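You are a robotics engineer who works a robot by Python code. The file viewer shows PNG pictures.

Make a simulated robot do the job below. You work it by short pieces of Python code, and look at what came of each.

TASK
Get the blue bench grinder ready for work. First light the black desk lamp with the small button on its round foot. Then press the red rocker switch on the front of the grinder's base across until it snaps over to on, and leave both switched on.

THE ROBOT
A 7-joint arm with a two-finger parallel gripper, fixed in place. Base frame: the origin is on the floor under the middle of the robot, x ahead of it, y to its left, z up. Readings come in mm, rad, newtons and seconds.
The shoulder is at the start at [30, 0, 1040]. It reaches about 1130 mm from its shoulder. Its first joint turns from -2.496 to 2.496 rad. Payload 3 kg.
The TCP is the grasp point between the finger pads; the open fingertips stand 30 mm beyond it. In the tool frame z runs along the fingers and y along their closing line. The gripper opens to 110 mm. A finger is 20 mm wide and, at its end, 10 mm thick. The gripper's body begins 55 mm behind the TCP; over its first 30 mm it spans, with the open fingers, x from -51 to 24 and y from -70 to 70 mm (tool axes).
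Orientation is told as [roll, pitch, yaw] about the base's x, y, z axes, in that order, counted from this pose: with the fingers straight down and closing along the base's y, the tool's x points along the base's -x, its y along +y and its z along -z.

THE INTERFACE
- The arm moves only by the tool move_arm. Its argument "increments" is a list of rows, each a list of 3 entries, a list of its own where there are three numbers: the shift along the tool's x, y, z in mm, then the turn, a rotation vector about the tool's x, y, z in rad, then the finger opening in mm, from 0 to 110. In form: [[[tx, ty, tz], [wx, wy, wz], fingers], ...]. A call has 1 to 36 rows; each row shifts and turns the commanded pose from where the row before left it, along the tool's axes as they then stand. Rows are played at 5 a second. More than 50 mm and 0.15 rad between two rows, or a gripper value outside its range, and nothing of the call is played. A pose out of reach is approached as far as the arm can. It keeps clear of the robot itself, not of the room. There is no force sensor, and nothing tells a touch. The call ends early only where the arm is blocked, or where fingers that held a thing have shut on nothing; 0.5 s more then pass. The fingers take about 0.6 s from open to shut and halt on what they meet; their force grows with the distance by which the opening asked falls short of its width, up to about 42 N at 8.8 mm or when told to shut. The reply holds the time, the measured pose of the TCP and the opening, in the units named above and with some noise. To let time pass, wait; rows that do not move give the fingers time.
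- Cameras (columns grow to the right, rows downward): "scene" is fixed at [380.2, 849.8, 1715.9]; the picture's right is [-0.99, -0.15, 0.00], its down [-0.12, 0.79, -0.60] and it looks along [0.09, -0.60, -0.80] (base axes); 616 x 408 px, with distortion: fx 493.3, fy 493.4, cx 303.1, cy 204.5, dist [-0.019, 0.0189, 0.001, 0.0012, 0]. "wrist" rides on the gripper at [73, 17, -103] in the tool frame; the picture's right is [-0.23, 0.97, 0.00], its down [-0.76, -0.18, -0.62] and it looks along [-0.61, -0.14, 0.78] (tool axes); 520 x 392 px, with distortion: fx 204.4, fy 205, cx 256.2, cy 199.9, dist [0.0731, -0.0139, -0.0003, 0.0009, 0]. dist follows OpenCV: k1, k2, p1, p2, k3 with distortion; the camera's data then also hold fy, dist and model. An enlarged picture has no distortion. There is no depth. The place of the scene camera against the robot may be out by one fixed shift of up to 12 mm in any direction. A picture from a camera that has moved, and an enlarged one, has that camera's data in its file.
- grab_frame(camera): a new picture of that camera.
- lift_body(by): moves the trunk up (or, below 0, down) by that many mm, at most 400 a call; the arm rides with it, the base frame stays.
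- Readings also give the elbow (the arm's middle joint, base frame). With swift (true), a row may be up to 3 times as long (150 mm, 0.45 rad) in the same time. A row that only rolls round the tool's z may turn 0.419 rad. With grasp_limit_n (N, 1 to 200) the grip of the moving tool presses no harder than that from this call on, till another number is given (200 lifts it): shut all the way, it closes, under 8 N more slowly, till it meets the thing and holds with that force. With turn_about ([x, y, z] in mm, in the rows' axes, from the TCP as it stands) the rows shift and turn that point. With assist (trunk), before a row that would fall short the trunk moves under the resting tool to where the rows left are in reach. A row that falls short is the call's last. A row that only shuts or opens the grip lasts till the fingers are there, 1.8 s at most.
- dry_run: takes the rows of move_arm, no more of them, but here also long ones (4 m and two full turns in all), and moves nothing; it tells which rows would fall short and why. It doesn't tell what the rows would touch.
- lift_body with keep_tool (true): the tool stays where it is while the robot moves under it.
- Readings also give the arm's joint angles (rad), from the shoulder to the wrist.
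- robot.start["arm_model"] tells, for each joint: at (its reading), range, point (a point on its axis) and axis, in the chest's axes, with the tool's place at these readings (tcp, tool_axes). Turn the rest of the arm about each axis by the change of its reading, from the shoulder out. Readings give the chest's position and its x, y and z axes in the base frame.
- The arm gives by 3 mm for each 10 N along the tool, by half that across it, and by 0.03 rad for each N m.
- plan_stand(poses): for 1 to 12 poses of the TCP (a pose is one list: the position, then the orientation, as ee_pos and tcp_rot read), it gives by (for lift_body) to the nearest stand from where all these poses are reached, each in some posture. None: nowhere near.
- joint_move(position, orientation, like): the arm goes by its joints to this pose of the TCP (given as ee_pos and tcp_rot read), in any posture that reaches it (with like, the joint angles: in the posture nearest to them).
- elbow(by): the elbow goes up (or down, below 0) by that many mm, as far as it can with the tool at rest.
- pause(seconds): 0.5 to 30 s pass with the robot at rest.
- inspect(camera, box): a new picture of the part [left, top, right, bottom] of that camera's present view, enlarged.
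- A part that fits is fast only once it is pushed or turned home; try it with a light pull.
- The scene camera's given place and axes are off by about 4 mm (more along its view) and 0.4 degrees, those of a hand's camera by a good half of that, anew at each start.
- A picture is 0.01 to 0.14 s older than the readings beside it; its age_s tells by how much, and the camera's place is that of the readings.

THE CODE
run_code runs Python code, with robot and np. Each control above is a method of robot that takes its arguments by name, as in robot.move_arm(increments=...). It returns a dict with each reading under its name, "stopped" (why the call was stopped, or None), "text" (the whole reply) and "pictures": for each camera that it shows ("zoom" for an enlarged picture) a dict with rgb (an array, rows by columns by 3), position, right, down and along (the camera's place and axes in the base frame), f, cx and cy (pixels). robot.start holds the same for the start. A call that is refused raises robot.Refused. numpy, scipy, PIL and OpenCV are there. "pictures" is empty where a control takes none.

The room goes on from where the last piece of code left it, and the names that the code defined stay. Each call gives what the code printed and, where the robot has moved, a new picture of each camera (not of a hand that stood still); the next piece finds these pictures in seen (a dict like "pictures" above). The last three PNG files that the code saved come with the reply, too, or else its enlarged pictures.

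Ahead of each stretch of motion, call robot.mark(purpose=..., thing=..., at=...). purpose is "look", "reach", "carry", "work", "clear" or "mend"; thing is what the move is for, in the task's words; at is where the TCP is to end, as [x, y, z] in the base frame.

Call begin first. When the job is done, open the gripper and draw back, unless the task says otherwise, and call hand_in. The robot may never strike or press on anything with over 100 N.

Request:
begin()

```text
The code runs in /workdir/runs/start0.
clock: 0.0
ee_pos: [130.5, 621.5, 1056.3]
tcp_rot: [0.0, -0.001, 0.0]
width: 110.1
joint angles: [-1.183, 0.283, -0.187, 0.274, 0.264, 0.393, 1.365]
elbow: [87.4, 426.8, 1424.6]
trunk travel left (down, up): [-418.0, 72.0]
chest position: [0.1, 0.0, 1124.2]
chest axes: [[1.0, 0.0, -0.0002], [0.0, 1.0, -0.0001], [0.0002, 0.0001, 1.0]]
at 0 s; pictures: scene, wrist
```

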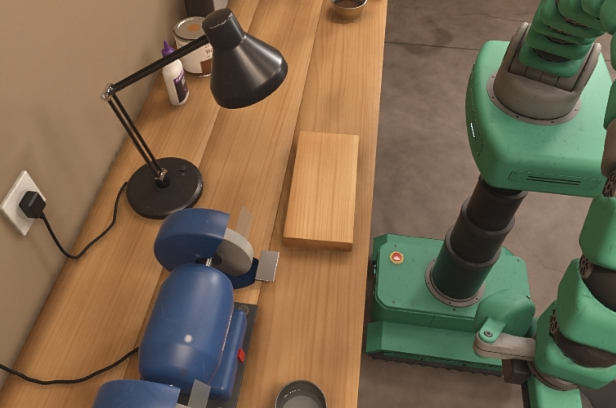

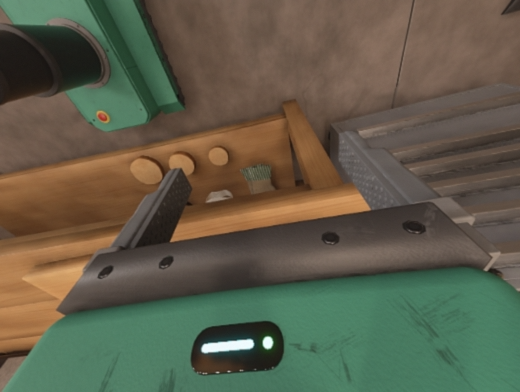

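```python
print(robot.start.keys())
print(robot.start['arm_model'])
for k,p in robot.start['pictures'].items():
    print(k,{a:b for a,b in p.items() if a!='rgb'})
a=robot.inspect(camera='scene',box=[115,140,215,230])
b=robot.inspect(camera='scene',box=[190,300,290,400])
c=robot.inspect(camera='scene',box=[60,180,370,408])
for r in (a,b,c):
    print(r['text']); 
    for k,p in r['pictures'].items(): print(k,p['rgb'].shape,{a:b for a,b in p.items() if a!='rgb'})
```

```text
dict_keys(['stopped', 'text', 'clock', 'ee_pos', 'tcp_rot', 'width', 'joint angles', 'elbow', 'trunk travel left (down, up)', 'chest position', 'chest axes', 'pictures', 'arm_model'])
{'at': [-1.18316, 0.28239, -0.18623, 0.27402, 0.26424, 0.39218, 1.36467], 'range': [[-2.46091, 2.46091], [-0.41888, 0.64577], [-0.62832, 0.62832], [-0.29671, 0.64577], [-2.86234, 2.86234], [-0.68068, 0.68068], [-3.00197, 3.00197]], 'point': [[29.8, -0.1, -83.5], [51.9, 54.1, 131.4], [80.0, 158.2, 225.9], [89.0, 422.7, 298.9], [102.6, 487.7, 271.2], [130.6, 621.4, 129.5], [130.6, 621.4, 69.5]], 'axis': [[0.0002, 0.0001, -1.0], [-2.7774, 1.134, -0.0004], [0.5007, 1.2259, -1.4989], [-3.8615, 0.3978, -0.9646], [0.1891, 0.9036, -0.3845], [-2.9364, 0.6145, -0.0002], [0.0, -0.0004, -1.0]], 'slides': [False, False, False, False, False, False, False], 'tcp': [130.6, 621.3, -65.5], 'tool_axes': [[-1.0, 0.0002, 0.0], [0.0002, 1.0, -0.0004], [0.0, -0.0004, -1.0]]}
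scene {'position': array([ 380.2,  849.8, 1715.9]), 'right': array([-0.9894, -0.1452,  0.    ]), 'down': array([-0.1157,  0.7885, -0.604 ]), 'along': array([ 0.0877, -0.5976, -0.797 ]), 'f': 493.3, 'cx': 303.1, 'cy': 204.5, 'fy': 493.4, 'dist': array([-0.019 ,  0.0189,  0.001 ,  0.0012,  0.    ]), 'model': 'radial', 'age_s': 0.023}
wrist {'position': array([  55.7,  638.1, 1159.2]), 'right': array([ 0.2269,  0.9739, -0.0011]), 'down': array([ 0.7617, -0.1767,  0.6233]), 'along': array([ 0.6069, -0.1423, -0.7819]), 'f': 204.4, 'cx': 256.2, 'cy': 199.9, 'fy': 205.0, 'dist': array([ 0.0731, -0.0139, -0.0003,  0.0009,  0.    ]), 'model': 'radial', 'age_s': 0.026}
4.55 times; it has an f, cx and cy of its own
zoom (411, 616, 3) {'position': array([ 380.2,  849.8, 1715.9]), 'right': array([-0.9894, -0.1452,  0.    ]), 'down': array([-0.1157,  0.7885, -0.604 ]), 'along': array([ 0.0877, -0.5976, -0.797 ]), 'f': 2243.3, 'cx': 937.9, 'cy': 294.7, 'age_s': 0.023}
4.09 times; it has an f, cx and cy of its own
zoom (411, 616, 3) {'position': array([ 380.2,  849.8, 1715.9]), 'right': array([-0.9894, -0.1452,  0.    ]), 'down': array([-0.1157,  0.7885, -0.604 ]), 'along': array([ 0.0877, -0.5976, -0.797 ]), 'f': 2016.4, 'cx': 566.8, 'cy': -390.3, 'age_s': 0.023}
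1.79 times; it has an f, cx and cy of its own
zoom (411, 616, 3) {'position': array([ 380.2,  849.8, 1715.9]), 'right': array([-0.9894, -0.1452,  0.    ]), 'down': array([-0.1157,  0.7885, -0.604 ]), 'along': array([ 0.0877, -0.5976, -0.797 ]), 'f': 884.5, 'cx': 467.3, 'cy': 44.3, 'age_s': 0.023}
at 0 s; pictures: 002_zoom.png, 003_zoom.png, 004_zoom.png
```

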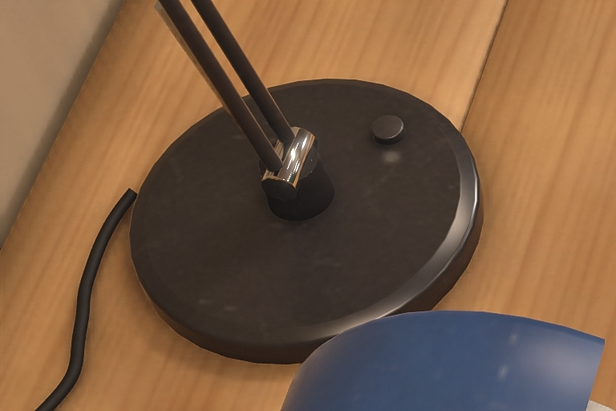

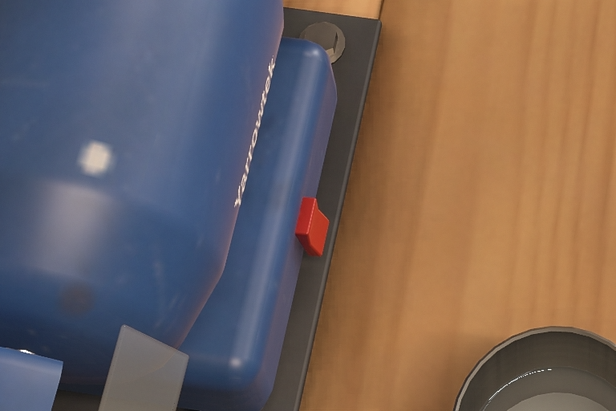

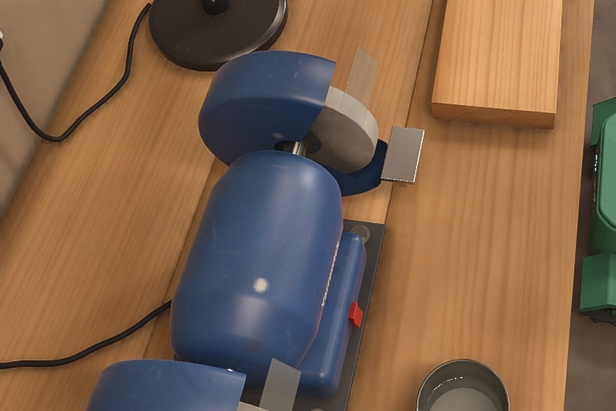

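```python
import cv2
from PIL import Image
def save(p,name,s=1):
    im=Image.fromarray(p['rgb'] if isinstance(p,dict) else p)
    if s!=1: im=im.resize((int(im.width*s),int(im.height*s)),Image.LANCZOS)
    im.save(name)
Z1=a['pictures']['zoom'];Z2=b['pictures']['zoom'];Z3=c['pictures']['zoom']
S0=robot.start['pictures']['scene'];W0=robot.start['pictures']['wrist']
save(S0,'s0.png',2.4);save(W0,'w0.png',2.4)
d=robot.inspect(camera='scene',box=[215,335,275,375]);Z4=d['pictures']['zoom'];print(d['text'])
save(Z4,'z4.png',2)
```

```text
10.21 times; it has an f, cx and cy of its own
at 0 s; pictures: s0.png, w0.png, z4.png
```

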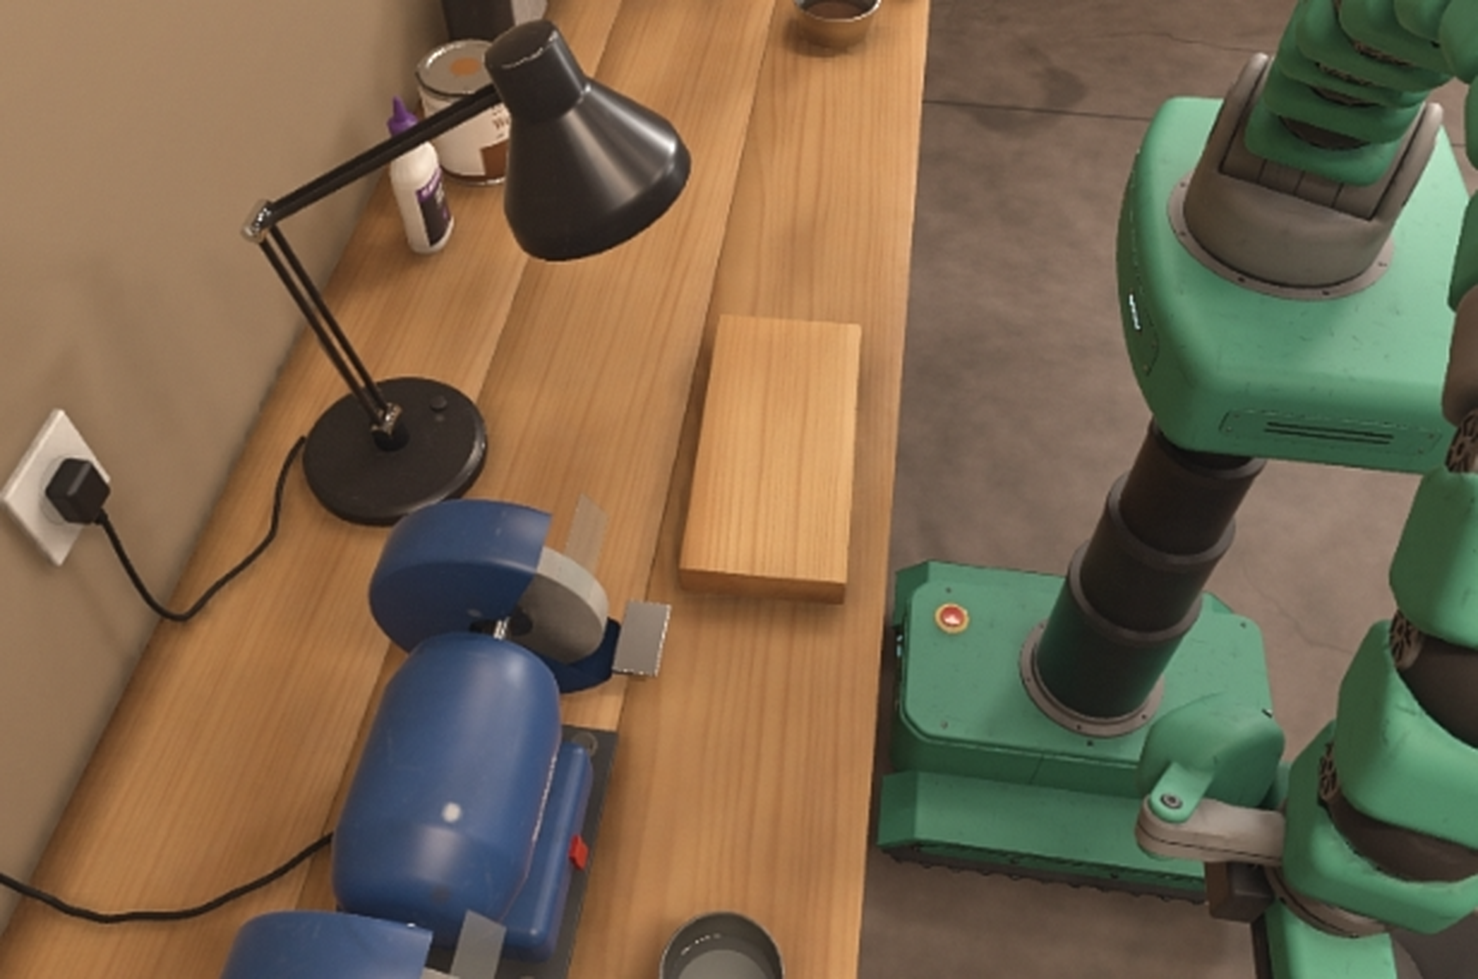

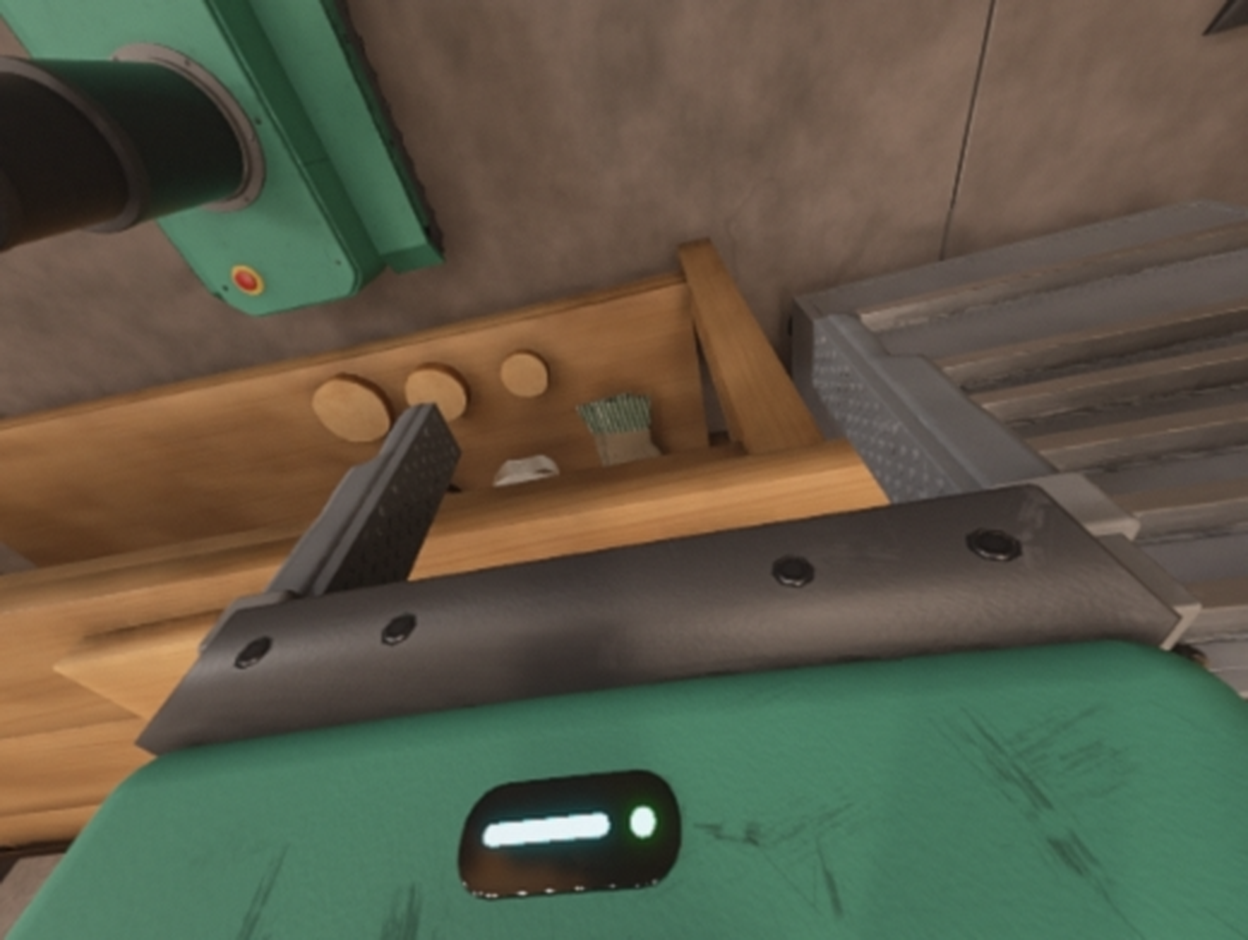

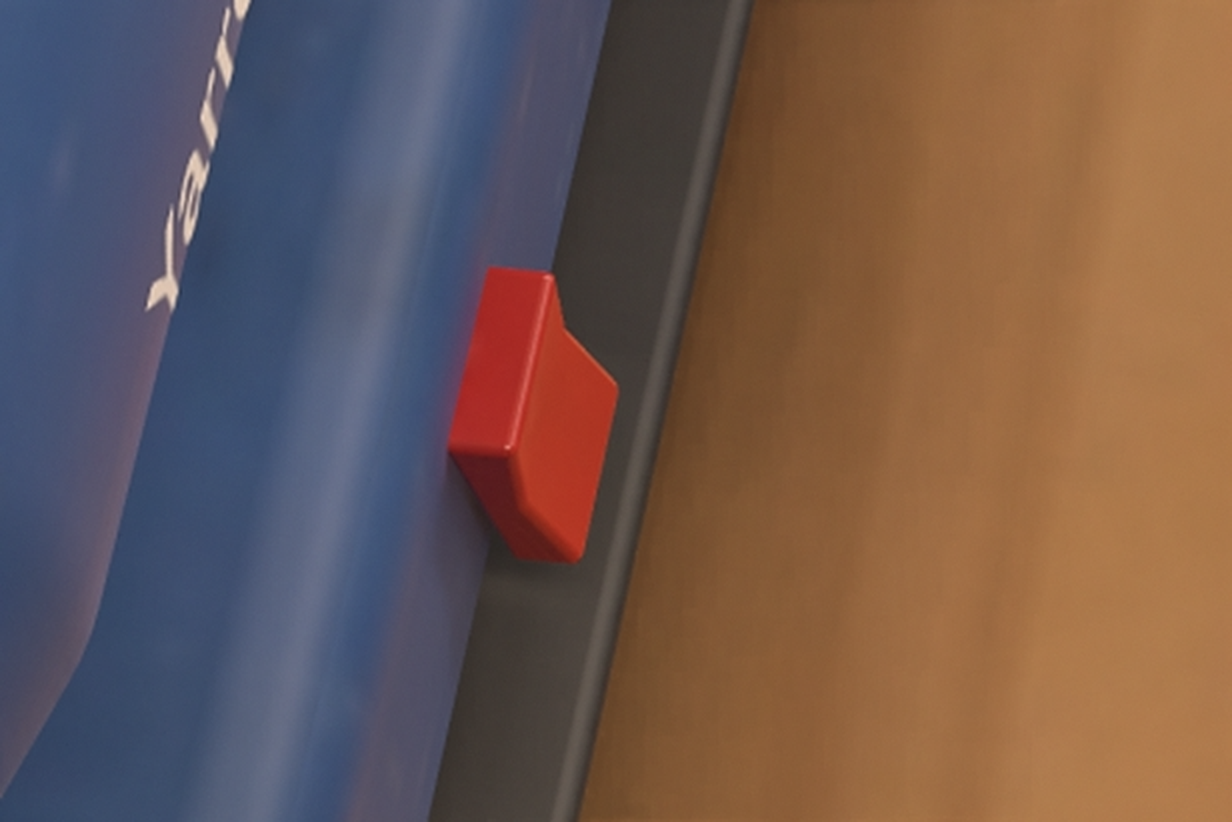

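```python
from scipy.spatial.transform import Rotation as Rot
np.set_printoptions(precision=3,suppress=True,linewidth=150)
def Kof(p): return np.array([[p['f'],0,p['cx']],[0,p.get('fy',p['f']),p['cy']],[0,0,1.]])
def ray(p,u,v):
    d=p.get('dist',None)
    n=cv2.undistortPoints(np.array([[[u,v]]],float),Kof(p),None if d is None else np.array(d))[0,0]
    r=n[0]*np.array(p['right'])+n[1]*np.array(p['down'])+np.array(p['along'])
    return np.array(p['position'],float),r/np.linalg.norm(r)
def onz(p,u,v,z):
    o,r=ray(p,u,v);return o+r*(z-o[2])/r[2]
def onx(p,u,v,x):
    o,r=ray(p,u,v);return o+r*(x-o[0])/r[0]
def proj(p,P):
    P=np.atleast_2d(np.array(P,float))-p['position']
    C=np.stack([P@p['right'],P@p['down'],P@p['along']],1)
    d=p.get('dist',None)
    return cv2.projectPoints(C,np.zeros(3),np.zeros(3),Kof(p),np.zeros(5) if d is None else np.array(d))[0][:,0]
def tri(*obs):
    A=np.zeros((3,3));b=np.zeros(3);rs=[ray(*o) for o in obs]
    for o,r in rs:
        M=np.eye(3)-np.outer(r,r);A+=M;b+=M@o
    X=np.linalg.solve(A,b)
    return X,[round(float(np.linalg.norm(np.cross(X-o,r))),1) for o,r in rs]
f=lambda u,v,s=2.4:((u+.5)/s-.5,(v+.5)/s-.5)
print('board corner',tri((S0,*f(860,325)),(W0,*f(55,667))))
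print('estop',tri((S0,*f(952,617)),(W0,*f(246,280))))
for z in (750,800,850,900):
    print(z,'edge scene',onz(S0,*f(928,10),z),onz(S0,*f(862,970),z),'wrist',onz(W0,*f(855,465),z),onz(W0,*f(10,610),z),onz(W0,*f(440,535),z))
e=robot.inspect(camera='wrist',box=[0,200,160,340]);g=robot.inspect(camera='wrist',box=[260,140,400,240])
h=robot.inspect(camera='scene',box=[90,0,310,150]);Z5=h['pictures']['zoom']
```

```text
board corner (array([375.511,   1.536, 877.542]), [4.4, 4.4])
estop (array([187.979, -89.455, 210.993]), [6.6, 6.6])
750 edge scene [ 323.291 -806.737  750.   ] [314.386 576.184 750.   ] wrist [409.064 806.705 750.   ] [ 403.189 -214.972  750.   ] [405.838 346.979 750.   ]
800 edge scene [ 326.237 -720.986  800.   ] [317.793 590.347 800.   ] wrist [365.886 786.103 800.   ] [ 360.729 -110.736  800.   ] [363.055 382.551 800.   ]
850 edge scene [ 329.183 -635.235  850.   ] [321.2   604.511 850.   ] wrist [322.709 765.502 850.   ] [318.27   -6.499 850.   ] [320.271 418.123 850.   ]
900 edge scene [ 332.129 -549.484  900.   ] [324.607 618.675 900.   ] wrist [279.532 744.9   900.   ] [275.81   97.737 900.   ] [277.488 453.695 900.   ]
at 0 s; pictures: 006_zoom.png, 007_zoom.png, 008_zoom.png
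```

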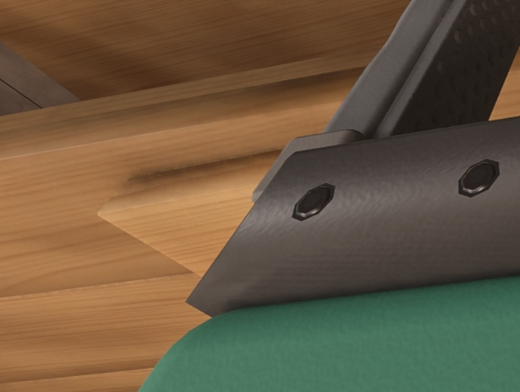

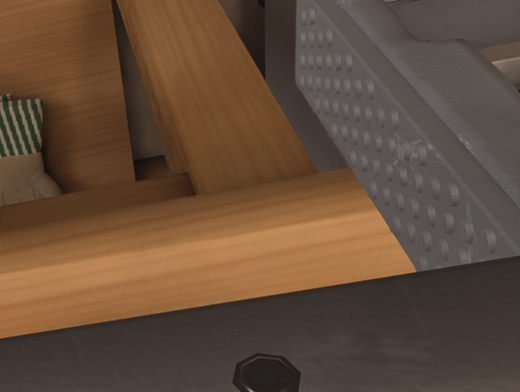

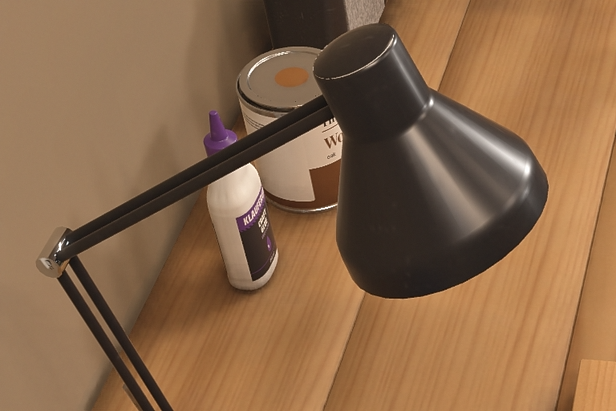

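```python
T=848
for z in (870,880):
    print('button',z,onz(Z1,387,126,z))
    print(' foot rim',[onz(Z1,u,v,z).round(0) for u,v in [(131,235),(478,190),(330,79),(280,345)]])
print('foot bottom',onz(Z1,280,363,T),onz(Z1,484,210,T))
print('post base',onz(Z1,302,196,872))
print('plate corner',onz(Z2,381,20,T+6),onz(Z2,297,408,T+6))
g2=lambda u,v:((u+.5)/2-.5,(v+.5)/2-.5)
for z in (880,890,900,910):
    print('rocker',z,[onz(Z4,*g2(u,v),z).round(1) for u,v in [(490,268),(551,273),(450,448),(510,450),(617,385),(580,560)]])
print('pot',[onz(S0,*f(u,v),T+60).round(0) for u,v in [(662,970),(783,970),(725,912)]])
print('board',[onz(S0,*f(u,v),878).round(0) for u,v in [(721,316),(860,325),(846,583),(681,568)]])
for z in (950,980):print('rest',[onz(S0,*f(u,v),z).round(0) for u,v in [(627,602),(670,604),(658,675),(612,672)]])
for z in (1000,1050,1100,1150,1200,1250,1300):
    print(z,'elbow',onz(S0,*f(258,222),z).round(0),'shade top',onz(S0,*f(522,45),z).round(0),'shade mouth',onz(S0,*f(598,195),z).round(0), 'arm end',onz(S0,*f(497,95),z).round(0))
```

```text
button 870 [762.164 150.597 870.   ]
 foot rim [array([864., 236., 870.]), array([706., 185., 870.]), array([800., 124., 870.]), array([772., 289., 870.])]
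button 880 [757.649 158.862 880.   ]
 foot rim [array([858., 244., 880.]), array([702., 192., 880.]), array([795., 133., 880.]), array([767., 296., 880.])]
foot bottom [778.649 284.593 848.   ] [707.833 179.43  848.   ]
post base [789.049 202.291 872.   ]
plate corner [525.731 452.745 854.   ] [525.173 628.527 854.   ]
rocker 880 [array([537.7, 549.9, 880. ]), array([532.5, 549.6, 880. ]), array([537.6, 565.7, 880. ]), array([532.5, 565.1, 880. ]), array([524.8, 558.3, 880. ]), array([524.7, 573.4, 880. ])]
rocker 890 [array([535.9, 553.5, 890. ]), array([530.7, 553.2, 890. ]), array([535.7, 569.1, 890. ]), array([530.7, 568.5, 890. ]), array([523.1, 561.8, 890. ]), array([522.9, 576.7, 890. ])]
rocker 900 [array([534. , 557.1, 900. ]), array([528.9, 556.8, 900. ]), array([533.8, 572.5, 900. ]), array([528.9, 571.9, 900. ]), array([521.4, 565.3, 900. ]), array([521.2, 580.1, 900. ])]
rocker 910 [array([532.1, 560.7, 910. ]), array([527. , 560.4, 910. ]), array([531.9, 575.9, 910. ]), array([527.1, 575.3, 910. ]), array([519.6, 568.8, 910. ]), array([519.5, 583.4, 910. ])]
pot [array([455., 640., 908.]), array([376., 628., 908.]), array([420., 597., 908.])]
board [array([512.,   4., 878.]), array([373.,  -3., 878.]), array([361., 302., 878.]), array([500., 308., 878.])]
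rest [array([525., 391., 950.]), array([493., 388., 950.]), array([491., 448., 950.]), array([524., 451., 950.])]
rest [array([519., 409., 980.]), array([488., 406., 980.]), array([486., 464., 980.]), array([519., 466., 980.])]
1000 elbow [ 933.   67. 1000.] shade top [ 764. -247. 1000.] shade mouth [ 631.  -15. 1000.] arm end [ 767. -156. 1000.]
1050 elbow [ 895.  122. 1050.] shade top [ 737. -171. 1050.] shade mouth [ 613.   46. 1050.] arm end [ 740.  -85. 1050.]
1100 elbow [ 856.  177. 1100.] shade top [ 710.  -94. 1100.] shade mouth [ 596.  106. 1100.] arm end [ 713.  -15. 1100.]
1150 elbow [ 818.  231. 1150.] shade top [ 684.  -17. 1150.] shade mouth [ 578.  166. 1150.] arm end [ 686.   55. 1150.]
1200 elbow [ 779.  286. 1200.] shade top [ 657.   59. 1200.] shade mouth [ 561.  227. 1200.] arm end [ 659.  125. 1200.]
1250 elbow [ 740.  341. 1250.] shade top [ 630.  136. 1250.] shade mouth [ 543.  287. 1250.] arm end [ 632.  195. 1250.]
1300 elbow [ 702.  395. 1300.] shade top [ 603.  212. 1300.] shade mouth [ 526.  347. 1300.] arm end [ 605.  266. 1300.]
at 0 s; pictures: none, as the robot has not moved
```

```python
h=robot.inspect(camera='scene',box=[140,158,200,198]);Z6=h['pictures']['zoom'];save(Z6,'z6.png',2)
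h=robot.inspect(camera='scene',box=[85,75,145,115]);Z7=h['pictures']['zoom'];save(Z7,'z7.png',2)
h=robot.inspect(camera='scene',box=[440,260,616,408]);Z8=h['pictures']['zoom'];save(Z8,'z8.png',2)
```

```text
at 0 s; pictures: z6.png, z7.png, z8.png
```

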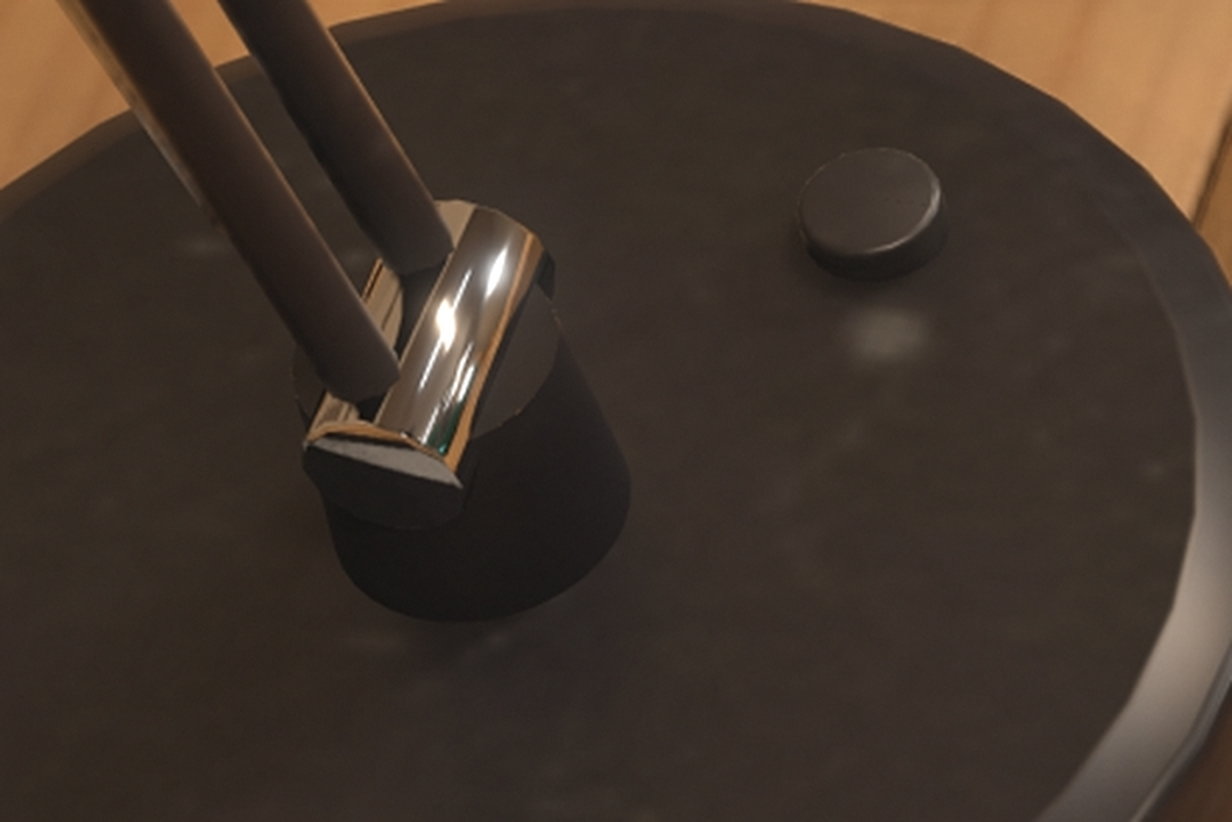

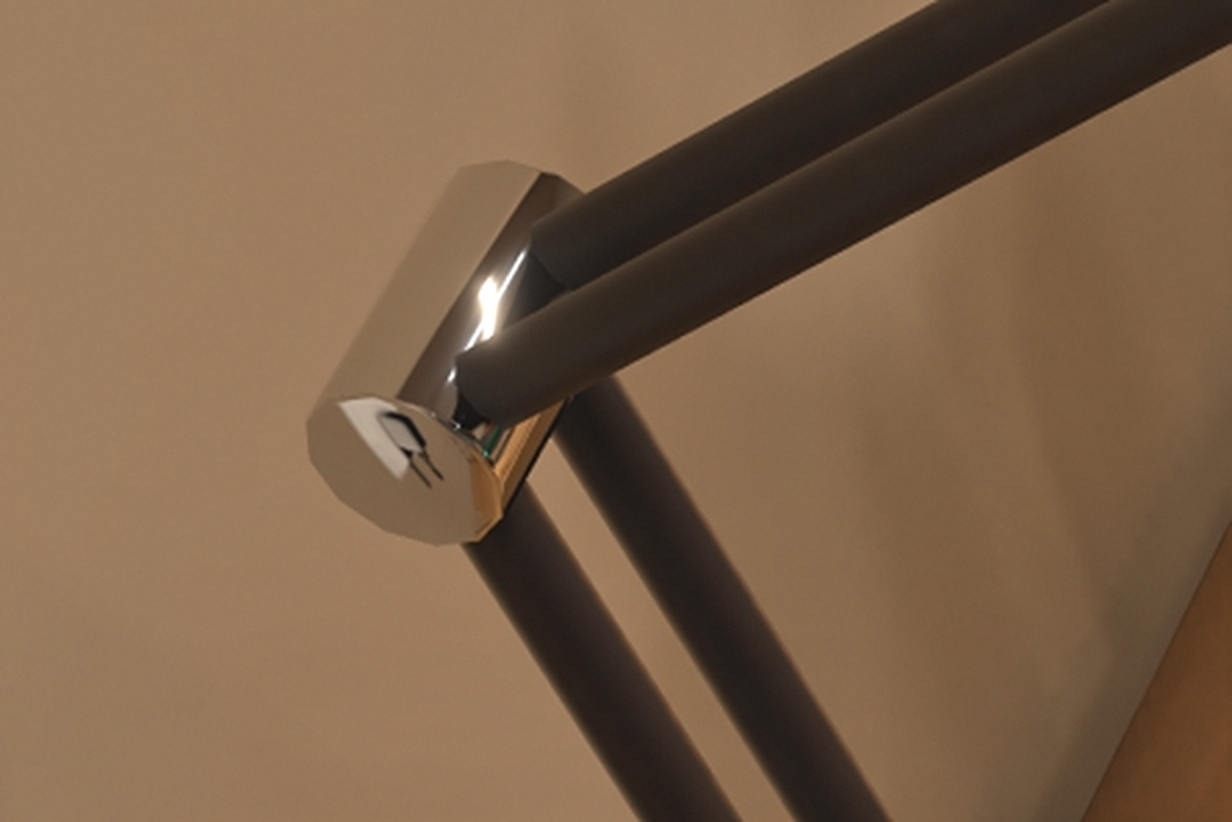

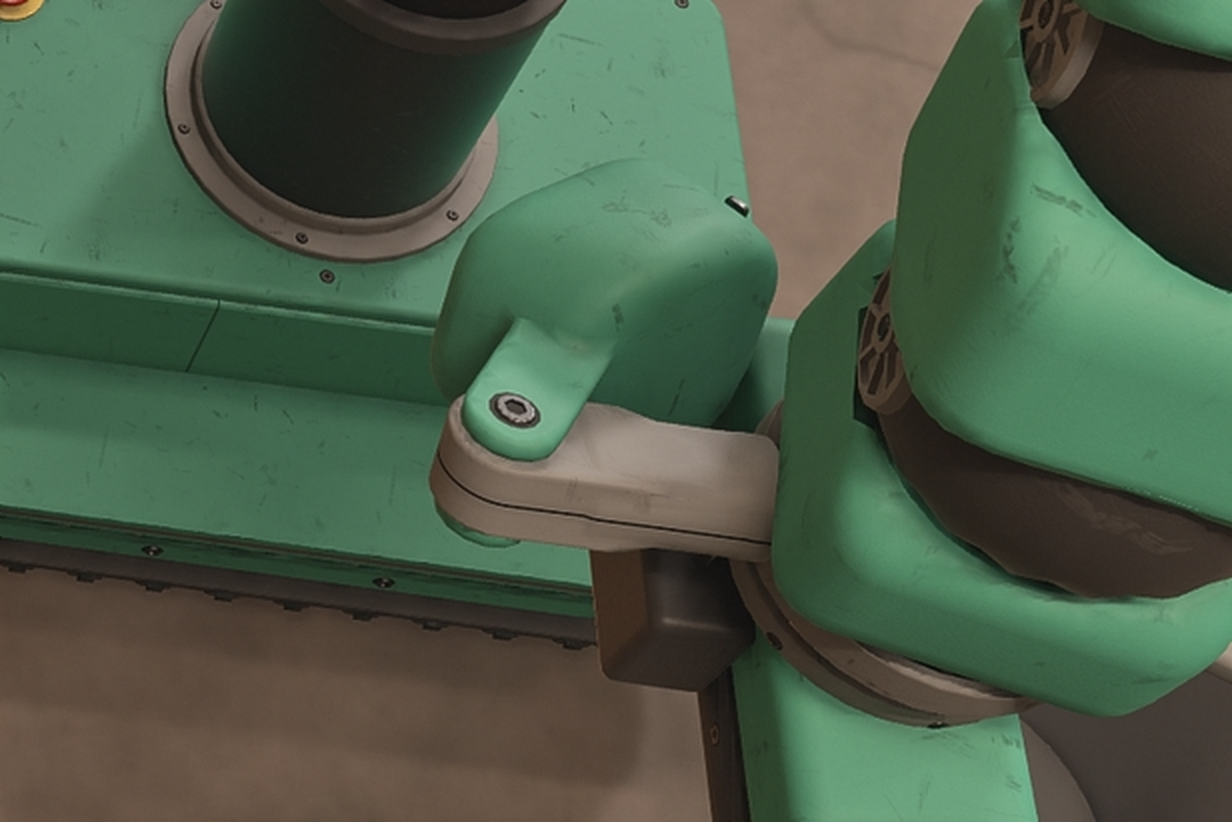

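```python
p1=onz(Z6,*g2(375,422),905);p2=onz(Z6,*g2(478,205),905);print(p1,p2,p2-p1)
q1=onz(Z7,*g2(398,398),1100);q2=onz(Z7,*g2(541,172),1100);print(q1,q2,q2-q1)
post=onz(Z6,*g2(478,505),870);print('post',post)
print('button',onz(Z6,*g2(869,200),875),onz(Z6,*g2(798,212),875),onz(Z6,*g2(940,188),875))
for ax in (p2-p1,q2-q1):
    n=ax/np.linalg.norm(ax)
    def onp(p,u,v):
        o,r=ray(p,u,v);return o+r*((post-o)@n)/(r@n)
    print('n',n,'hinge',onp(Z6,*g2(430,360)),'elbow',onp(Z7,*g2(475,355)))
    print(' shade top',onp(Z5,355,51),'arm end',onp(Z5,330,107),'neck',onp(Z5,385,115),'mouth',onp(Z5,447,225))
    m=onp(Z5,447,225);print(' mouth dia',np.linalg.norm(m-S0['position'])*np.linalg.norm(ray(Z5,548,185)[1]-ray(Z5,347,268)[1]))
print('wall foot',onz(S0,*f(20,895),T),onz(S0,*f(340,255),T))
# gripper parts seen
print(proj(Z8,[[55.7,638.1,1159.2],[130.5,621.5,1191],[130.5,621.5,1251],[130.5,621.5,1111]])*2)
```

```text
[788.478 217.5   905.   ] [787.32  186.612 905.   ] [ -1.158 -30.888  -0.   ]
[ 859.302  183.288 1100.   ] [ 858.433  150.355 1100.   ] [ -0.869 -32.933   0.   ]
post [791.171 199.988 870.   ]
button [759.61  155.053 875.   ] [766.894 157.914 875.   ] [752.312 152.187 875.   ]
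n [-0.037 -0.999 -0.   ] hinge [790.772 200.003 894.397] elbow [ 839.227  198.186 1119.88 ]
 shade top [ 605.392  206.955 1296.799] arm end [ 625.814  206.189 1258.878] neck [ 593.216  207.412 1257.657] mouth [ 563.107  208.541 1183.414]
 mouth dia 133.5221235549303
n [-0.026 -1.     0.   ] hinge [790.775 199.998 894.391] elbow [ 838.844  198.73  1120.377]
 shade top [ 606.121  204.873 1295.442] arm end [ 626.522  204.334 1257.561] neck [ 593.951  205.194 1256.075] mouth [ 563.835  205.989 1181.295]
 mouth dia 134.0535164133379
wall foot [936.883 641.925 848.   ] [940.901 -59.349 848.   ]
[[1263.256  735.668]
 [ 925.751  543.102]
 [1067.355  422.865]
 [ 772.255  673.437]]
at 0 s; pictures: none, as the robot has not moved
```

```python
for z in (300,1130,1170,1200):
    print(z,[onz(Z8,*g2(u,v),z).round(0) for u,v in [(515,410),(432,470),(770,500),(640,160),(440,330),(778,270),(600,670)]])
R0=np.diag([-1.,1,-1])
def Rrpy(rpy): return Rot.from_euler('xyz',rpy).as_matrix()@R0
def rpyR(R): return Rot.from_matrix(R@R0.T).as_euler('xyz')
AM=robot.start['arm_model']
def fk(q,chest=np.array([0,0,1124.2])):
    R=np.eye(3);t=np.zeros(3);pts=[]
    for i in range(7):
        p=np.array(AM['point'][i]);a=np.array(AM['axis'][i])
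        pts.append(R@p+t+chest)
        Ri=Rot.from_rotvec(a*(q[i]-AM['at'][i])).as_matrix()
        t=t+R@(p-Ri@p);R=R@Ri
    return R@np.array(AM['tcp'])+t+chest,R@np.array(AM['tool_axes']).T,np.array(pts)
def ik(P,R,q0,chest=np.array([0,0,1124.2])):
    q=np.array(q0,float);lo,hi=np.array(AM['range']).T
    for it in range(100):
        p,r,_=fk(q,chest);e=np.r_[(P-p)/300,Rot.from_matrix(R@r.T).as_rotvec()]
        if np.linalg.norm(e)<1e-4:break
        J=np.zeros((6,7))
        for i in range(7):
            dq=q.copy();dq[i]+=1e-5;p2,r2,_=fk(dq,chest);J[:,i]=np.r_[(p2-p)/300,Rot.from_matrix(r2@r.T).as_rotvec()]/1e-5
        q=np.clip(q+0.7*J.T@np.linalg.solve(J@J.T+1e-3*np.eye(6),e),lo,hi)
    return q,np.linalg.norm(e)
from scipy.interpolate import CubicSpline
from scipy.spatial.transform import Slerp
def rows_from(P0,Rs0,poses,w):
    rows=[];P=np.array(P0,float);R=Rs0
    for i,(Pn,Rn) in enumerate(poses):
        rows.append([(R.T@(Pn-P)).tolist(),Rot.from_matrix(R.T@Rn).as_rotvec().tolist(),float(w[i] if hasattr(w,'__len__') else w)])
        P,R=Pn,Rn
    return rows
def path(Ps,Ra,Rb,n,ease=True):
    Ps=np.array(Ps,float);s=np.r_[0,np.cumsum(np.linalg.norm(np.diff(Ps,axis=0),axis=1))];s/=s[-1]
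    cs=CubicSpline(s,Ps,bc_type='natural');sl=Slerp([0,1],Rot.from_matrix([Ra,Rb]))
    v=np.ones(n)
    if ease and n>=5: v[0]=v[-1]=0.35;v[1]=v[-2]=0.75
    u=np.clip(np.cumsum(v)/v.sum(),0,1)
    return [(cs(x),sl(x).as_matrix()) for x in u]
Pc=np.array(robot.start['ee_pos']);Rc=Rrpy(robot.start['tcp_rot'])
Rb=Rrpy([np.radians(32),np.radians(-15),0]);print('tool axes',Rb.T)
poses=path([Pc,[265,300,1045],[380,70,1030],[520,10,1015]],Rc,Rb,22)
rows=rows_from(Pc,Rc,poses,0)
r=robot.dry_run(increments=rows);print(r)
q=robot.start['joint angles']
for P,R in poses:
    q,e=ik(P,R,q);pts=fk(q)[2];print(P.round(0),q.round(2),round(e,3),pts[3].round(0),pts[5].round(0))
```

```text
300 [array([-85., 190., 300.]), array([-38., 231., 300.]), array([-215.,  222.,  300.]), array([-168.,   26.,  300.]), array([-48., 149., 300.]), array([-237.,   85.,  300.]), array([-117.,  326.,  300.])]
1130 [array([ 188.,  577., 1130.]), array([ 207.,  594., 1130.]), array([ 134.,  590., 1130.]), array([ 153.,  509., 1130.]), array([ 203.,  560., 1130.]), array([ 125.,  533., 1130.]), array([ 174.,  633., 1130.])]
1170 [array([ 201.,  595., 1170.]), array([ 219.,  611., 1170.]), array([ 151.,  608., 1170.]), array([ 169.,  532., 1170.]), array([ 215.,  580., 1170.]), array([ 142.,  555., 1170.]), array([ 188.,  648., 1170.])]
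1200 [array([ 211.,  609., 1200.]), array([ 228.,  624., 1200.]), array([ 163.,  621., 1200.]), array([ 180.,  550., 1200.]), array([ 224.,  594., 1200.]), array([ 155.,  571., 1200.]), array([ 199.,  659., 1200.])]
tool axes [[-0.966  0.    -0.259]
 [-0.137  0.848  0.512]
 [ 0.219  0.53  -0.819]]
{'stopped': None, 'text': 'would fall short: row 10, 11, 12, 13, 14, 15, 16, 17 (row 10: joint 4 at its end (1 is at the shoulder); short by 7.0 mm and 0.0 rad; another posture of the arm reaches the last pose; with assist the robot looks for a place from which the rows are in reach)', 'would fall short': 'row 10, 11, 12, 13, 14, 15, 16, 17 (row 10: joint 4 at its end (1 is at the shoulder); short by 7.0 mm and 0.0 rad; another posture of the arm reaches the last pose; with assist the robot looks for a place from which the rows are in reach)', 'pictures': {}}
[ 136.  610. 1056.] [-1.18  0.28 -0.18  0.29  0.27  0.37  1.34] 0.0 [  90.  419. 1431.] [ 135.  608. 1251.]
[ 148.  585. 1055.] [-1.18  0.26 -0.17  0.33  0.27  0.33  1.28] 0.0 [  94.  411. 1448.] [ 145.  579. 1250.]
[ 163.  552. 1054.] [-1.18  0.25 -0.14  0.37  0.26  0.28  1.2 ] 0.0 [ 103.  400. 1466.] [ 158.  540. 1249.]
[ 178.  518. 1053.] [-1.17  0.23 -0.11  0.41  0.25  0.23  1.13] 0.0 [ 119.  389. 1481.] [ 170.  502. 1247.]
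[ 193.  484. 1052.] [-1.15  0.23 -0.08  0.45  0.22  0.18  1.07] 0.0 [ 140.  377. 1492.] [ 183.  462. 1245.]
[ 208.  450. 1051.] [-1.12  0.22 -0.05  0.48  0.18  0.13  1.01] 0.0 [ 165.  363. 1499.] [ 196.  423. 1243.]
[ 222.  415. 1049.] [-1.08  0.22 -0.01  0.51  0.13  0.08  0.95] 0.0 [ 194.  348. 1503.] [ 208.  383. 1241.]
[ 236.  380. 1048.] [-1.02  0.22  0.02  0.54  0.07  0.04  0.9 ] 0.0 [ 226.  331. 1503.] [ 219.  342. 1239.]
[ 250.  344. 1047.] [-0.95  0.22  0.04  0.57  0.   -0.01  0.86] 0.0 [ 260.  311. 1498.] [ 231.  300. 1236.]
[ 263.  307. 1045.] [-0.87  0.23  0.06  0.6  -0.07 -0.06  0.82] 0.0 [ 295.  289. 1490.] [ 241.  258. 1233.]
[ 275.  269. 1044.] [-0.77  0.24  0.06  0.62 -0.15 -0.11  0.78] 0.0 [ 330.  266. 1477.] [ 252.  215. 1230.]
[ 288.  231. 1042.] [-0.65  0.26  0.05  0.64 -0.23 -0.16  0.75] 0.0 [ 365.  239. 1460.] [ 262.  172. 1226.]
[ 301.  193. 1040.] [-0.53  0.27  0.04  0.65 -0.32 -0.2   0.71] 0.059 [ 397.  207. 1442.] [ 280.  133. 1218.]
[ 316.  158. 1038.] [-0.4   0.29  0.03  0.65 -0.4  -0.23  0.66] 0.104 [ 425.  165. 1430.] [ 299.   94. 1209.]
[ 333.  125. 1036.] [-0.27  0.29  0.03  0.65 -0.5  -0.23  0.62] 0.086 [ 444.  115. 1427.] [ 312.   54. 1206.]
[ 354.   96. 1033.] [-0.17  0.28  0.04  0.65 -0.62 -0.21  0.61] 0.01 [ 452.   64. 1432.] [ 322.   17. 1207.]
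[ 379.   71. 1030.] [-0.09  0.27  0.09  0.63 -0.76 -0.17  0.63] 0.0 [ 449.    9. 1444.] [ 344.  -13. 1202.]
[ 409.   51. 1027.] [-0.06  0.26  0.17  0.61 -0.97 -0.11  0.69] 0.0 [ 434.  -48. 1453.] [ 371.  -38. 1196.]
[ 443.   35. 1023.] [-0.06  0.24  0.25  0.59 -1.28 -0.06  0.91] 0.0 [ 419.  -85. 1452.] [ 403.  -58. 1190.]
[ 479.   22. 1019.] [-0.03  0.26  0.17  0.57 -1.45 -0.11  1.15] 0.0 [ 436.  -60. 1447.] [ 438.  -76. 1183.]
[ 507.   14. 1016.] [ 0.01  0.28  0.1   0.55 -1.5  -0.15  1.28] 0.0 [ 449.  -42. 1437.] [ 465.  -88. 1177.]
[ 520.   10. 1015.] [ 0.03  0.28  0.08  0.54 -1.53 -0.16  1.33] 0.0 [ 454.  -37. 1432.] [ 477.  -93. 1175.]
at 0 s; pictures: scene, wrist
```

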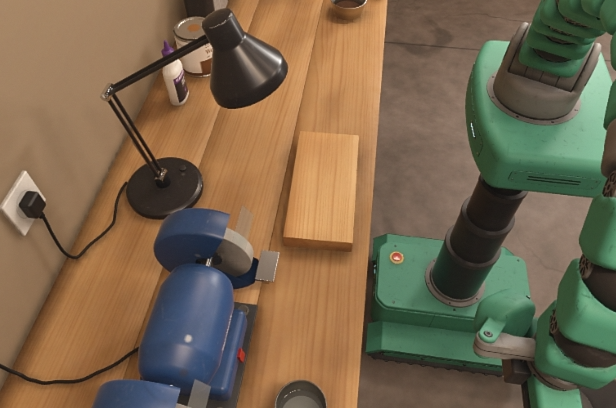

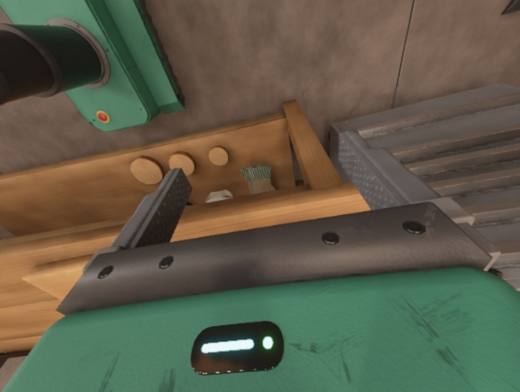

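```python
def rx(a):return Rot.from_rotvec([a,0,0]).as_matrix()
def ry(a):return Rot.from_rotvec([0,a,0]).as_matrix()
def rz(a):return Rot.from_rotvec([0,0,a]).as_matrix()
def fk(q,chest=np.array([0,0,1124.2])):
    p=chest+np.array([30,0,1.4]);R=rz(-q[0]);pts=[p.copy()]
    def go(L):
        nonlocal p
        p=p+R[:,2]*L;pts.append(p.copy())
    A=ry(q[1])
    for i in range(3):R=R@A;go(72)
    A=rx(q[2])
    for i in range(2):R=R@A;go(72)
    A=ry(q[3])
    for i in range(4):R=R@A;go(72)
    R=R@rz(q[4]);go(63)
    A=ry(q[5])
    for L in (72,72,60):R=R@A;go(L)
    R=R@rz(q[6]);go(135)
    return p,R,np.array(pts)
p,R,pts=fk(AM['at']);print(p,'\n',R.T,'\n',pts-[0,0,1124.2])
```

```text
[ 130.854  621.461 1058.65 ] 
 [[-1.     0.     0.   ]
 [ 0.     1.    -0.001]
 [-0.    -0.001 -1.   ]] 
 [[ 30.      0.      1.4  ]
 [ 37.584  18.574  70.548]
 [ 52.151  54.252 131.367]
 [ 72.547 104.206 179.039]
 [ 80.248 158.335 225.886]
 [ 74.988 214.769 270.289]
 [ 74.801 281.039 298.435]
 [ 79.7   352.202 308.222]
 [ 89.32  422.948 298.921]
 [102.943 487.997 271.226]
 [114.863 544.915 246.993]
 [125.278 594.666 195.999]
 [130.904 621.565 129.45 ]
 [130.889 621.533  69.45 ]
 [130.854 621.461 -65.55 ]]
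at 0 s; pictures: none, as the robot has not moved
```

```python
def seg(a,b,r,n=12):return [(np.array(a)+(np.array(b)-np.array(a))*t,r) for t in np.linspace(0,1,n)]
OBS={'shade':[(np.array([566,207,1190.]),70),(np.array([585,207,1235.]),48),(np.array([600,207,1282.]),36)],
 'rods':seg([791,200,880],[839,198,1120],16)+seg([839,198,1120],[626,205,1258],16),
 'wheelA':[(np.array([620,425,975.]),100)],'wheelB':[(np.array([620,700,975.]),100)],
 'rest':seg([503,420,965],[503,450,965],22,2)+seg([503,675,965],[503,705,965],22,2)+seg([530,425,1060],[530,700,1060],35,2)}
def handpts(P,R):
    L=[([0,0,20],14),([0,0,-10],18),([0,0,-40],22),([73,17,-110],30),([-70,-20,-125],35),([-45,-60,-115],35),([-30,0,-72],28)]+[([0,y,z],28) for y in(-50,0,50) for z in(-75,-110)]
    return [(P+R@np.array(a),r) for a,r in L]
def check(q,poses,verbose=True,chest=np.array([0,0,1124.2])):
    for P,R in poses:
        q,e=ik(P,R,q,chest);pts=fk(q,chest)[2][:-1]
        B=[(p,50) for p in np.r_[pts,(pts[1:]+pts[:-1])/2]]+handpts(P,R)
        cl={k:int(min(np.linalg.norm(p-o)-r-ro for p,r in B for o,ro in v)) for k,v in OBS.items()}
        if verbose:print(P.round(0),q.round(2),round(e,3),pts[8].round(0),cl)
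    return q
Rb=Rrpy([np.radians(30),np.radians(-15),0])
Btn=np.array([760,155,875.]);Pb=Btn-Rb[:,2]*30
poses=path([Pc,[290,320,1035],[420,90,1010],[580,45,985]],Rc,Rb,22)
rows=rows_from(Pc,Rc,poses,0)
print(robot.dry_run(increments=rows)['text'])
q=check(robot.start['joint angles'],poses)
poses2=path([poses[-1][0],[700,95,960],Pb],Rb,Rb,8)
print(robot.dry_run(increments=rows_from(Pc,Rc,poses+poses2,0))['text'])
q=check(q,poses2)
```

```text
would fall short: row 11, 12, 13, 14, 15 (row 11: joint 4 at its end (1 is at the shoulder); short by 8.0 mm and 0.017 rad; another posture of the arm reaches the last pose; with assist the robot looks for a place from which the rows are in reach)
[ 137.  610. 1056.] [-1.19  0.27 -0.18  0.3   0.27  0.37  1.34] 0.0 [  90.  416. 1428.] {'shade': 397, 'rods': 492, 'wheelA': 355, 'wheelB': 339, 'rest': 292}
[ 152.  586. 1054.] [-1.19  0.25 -0.17  0.34  0.28  0.34  1.28] 0.0 [  94.  400. 1439.] {'shade': 382, 'rods': 492, 'wheelA': 334, 'wheelB': 334, 'rest': 289}
[ 171.  554. 1052.] [-1.19  0.22 -0.14  0.38  0.27  0.29  1.2 ] 0.0 [ 102.  378. 1451.] {'shade': 347, 'rods': 458, 'wheelA': 309, 'wheelB': 330, 'rest': 261}
[ 190.  522. 1049.] [-1.19  0.2  -0.12  0.43  0.25  0.25  1.14] 0.0 [ 114.  356. 1461.] {'shade': 311, 'rods': 425, 'wheelA': 286, 'wheelB': 330, 'rest': 235}
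[ 208.  489. 1047.] [-1.17  0.18 -0.09  0.47  0.23  0.21  1.08] 0.0 [ 128.  333. 1469.] {'shade': 277, 'rods': 391, 'wheelA': 266, 'wheelB': 333, 'rest': 213}
[ 227.  455. 1045.] [-1.13  0.16 -0.06  0.5   0.19  0.17  1.02] 0.0 [ 145.  308. 1476.] {'shade': 244, 'rods': 358, 'wheelA': 249, 'wheelB': 340, 'rest': 195}
[ 244.  421. 1042.] [-1.08  0.14 -0.03  0.54  0.16  0.14  0.96] 0.0 [ 164.  281. 1480.] {'shade': 210, 'rods': 326, 'wheelA': 236, 'wheelB': 348, 'rest': 183}
[ 261.  386. 1040.] [-1.02  0.12 -0.01  0.57  0.11  0.1   0.9 ] 0.0 [ 183.  252. 1483.] {'shade': 177, 'rods': 297, 'wheelA': 228, 'wheelB': 355, 'rest': 177}
[ 277.  350. 1037.] [-0.93  0.1   0.02  0.6   0.06  0.07  0.83] 0.0 [ 203.  220. 1485.] {'shade': 147, 'rods': 271, 'wheelA': 225, 'wheelB': 367, 'rest': 180}
[ 293.  313. 1034.] [-0.82  0.09  0.05  0.62 -0.01  0.04  0.76] 0.0 [ 223.  185. 1485.] {'shade': 121, 'rods': 248, 'wheelA': 228, 'wheelB': 383, 'rest': 190}
[ 308.  274. 1032.] [-0.69  0.08  0.07  0.65 -0.08  0.02  0.68] 0.01 [ 242.  145. 1483.] {'shade': 101, 'rods': 232, 'wheelA': 230, 'wheelB': 403, 'rest': 203}
[ 323.  236. 1029.] [-0.54  0.07  0.1   0.65 -0.16  0.    0.59] 0.155 [ 261.  100. 1487.] {'shade': 90, 'rods': 221, 'wheelA': 234, 'wheelB': 425, 'rest': 215}
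[ 338.  199. 1025.] [-0.37  0.07  0.13  0.65 -0.26 -0.01  0.5 ] 0.244 [ 276.   52. 1486.] {'shade': 86, 'rods': 215, 'wheelA': 242, 'wheelB': 449, 'rest': 229}
[ 356.  164. 1022.] [-0.21  0.08  0.16  0.65 -0.35 -0.01  0.41] 0.259 [ 288.    3. 1479.] {'shade': 88, 'rods': 209, 'wheelA': 251, 'wheelB': 471, 'rest': 245}
[ 376.  133. 1018.] [-0.08  0.1   0.2   0.65 -0.44  0.    0.32] 0.195 [ 299.  -41. 1464.] {'shade': 97, 'rods': 218, 'wheelA': 259, 'wheelB': 491, 'rest': 261}
[ 400.  106. 1013.] [ 0.02  0.12  0.24  0.65 -0.51  0.02  0.25] 0.058 [ 308.  -79. 1443.] {'shade': 106, 'rods': 221, 'wheelA': 265, 'wheelB': 507, 'rest': 275}
[ 428.   85. 1009.] [ 0.07  0.14  0.29  0.63 -0.58  0.04  0.18] 0.0 [ 316. -111. 1425.] {'shade': 113, 'rods': 223, 'wheelA': 267, 'wheelB': 519, 'rest': 285}
[ 461.   70. 1003.] [ 0.06  0.16  0.35  0.59 -0.62  0.07  0.12] 0.0 [ 327. -137. 1406.] {'shade': 104, 'rods': 224, 'wheelA': 266, 'wheelB': 525, 'rest': 292}
[497.  59. 998.] [ 0.01  0.18  0.43  0.55 -0.66  0.11  0.05] 0.0 [ 338. -155. 1384.] {'shade': 96, 'rods': 216, 'wheelA': 262, 'wheelB': 527, 'rest': 297}
[536.  51. 992.] [-0.1   0.19  0.53  0.5  -0.68  0.15 -0.03] 0.0 [ 349. -163. 1360.] {'shade': 93, 'rods': 206, 'wheelA': 258, 'wheelB': 529, 'rest': 303}
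[566.  47. 987.] [-0.22  0.2   0.61  0.44 -0.67  0.19 -0.13] 0.0 [ 357. -160. 1341.] {'shade': 95, 'rods': 201, 'wheelA': 257, 'wheelB': 530, 'rest': 308}
[580.  45. 985.] [-0.28  0.2   0.63  0.42 -0.61  0.2  -0.2 ] 0.0 [ 363. -155. 1336.] {'shade': 97, 'rods': 199, 'wheelA': 257, 'wheelB': 531, 'rest': 312}
would fall short: row 11, 12, 13, 14, 15 (row 11: joint 4 at its end (1 is at the shoulder); short by 8.0 mm and 0.017 rad; another posture of the arm reaches the last pose; with assist the robot looks for a place from which the rows are in reach)
[593.  49. 984.] [-0.33  0.21  0.63  0.4  -0.55  0.21 -0.24] 0.0 [ 373. -144. 1335.] {'shade': 93, 'rods': 192, 'wheelA': 252, 'wheelB': 525, 'rest': 309}
[620.  59. 982.] [-0.43  0.23  0.63  0.35 -0.42  0.23 -0.33] 0.0 [ 393. -119. 1332.] {'shade': 87, 'rods': 175, 'wheelA': 242, 'wheelB': 514, 'rest': 303}
[654.  72. 978.] [-0.57  0.26  0.63  0.29 -0.23  0.27 -0.44] 0.0 [ 417.  -81. 1324.] {'shade': 86, 'rods': 155, 'wheelA': 230, 'wheelB': 500, 'rest': 298}
[685.  86. 968.] [-0.69  0.31  0.62  0.23 -0.04  0.31 -0.52] 0.0 [ 439.  -41. 1308.] {'shade': 92, 'rods': 123, 'wheelA': 216, 'wheelB': 486, 'rest': 294}
[711. 102. 952.] [-0.73  0.36  0.59  0.19  0.17  0.34 -0.57] 0.0 [ 461.   -6. 1285.] {'shade': 105, 'rods': 92, 'wheelA': 202, 'wheelB': 471, 'rest': 291}
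[732. 120. 929.] [-0.72  0.42  0.55  0.16  0.34  0.36 -0.59] 0.0 [ 480.   21. 1258.] {'shade': 84, 'rods': 61, 'wheelA': 187, 'wheelB': 454, 'rest': 288}
[747. 134. 910.] [-0.71  0.45  0.51  0.14  0.45  0.37 -0.58] 0.0 [ 492.   37. 1235.] {'shade': 64, 'rods': 40, 'wheelA': 176, 'wheelB': 442, 'rest': 287}
[753. 140. 900.] [-0.7   0.47  0.49  0.13  0.5   0.37 -0.58] 0.0 [ 497.   44. 1224.] {'shade': 55, 'rods': 30, 'wheelA': 172, 'wheelB': 437, 'rest': 288}
at 0 s; pictures: scene, wrist
```

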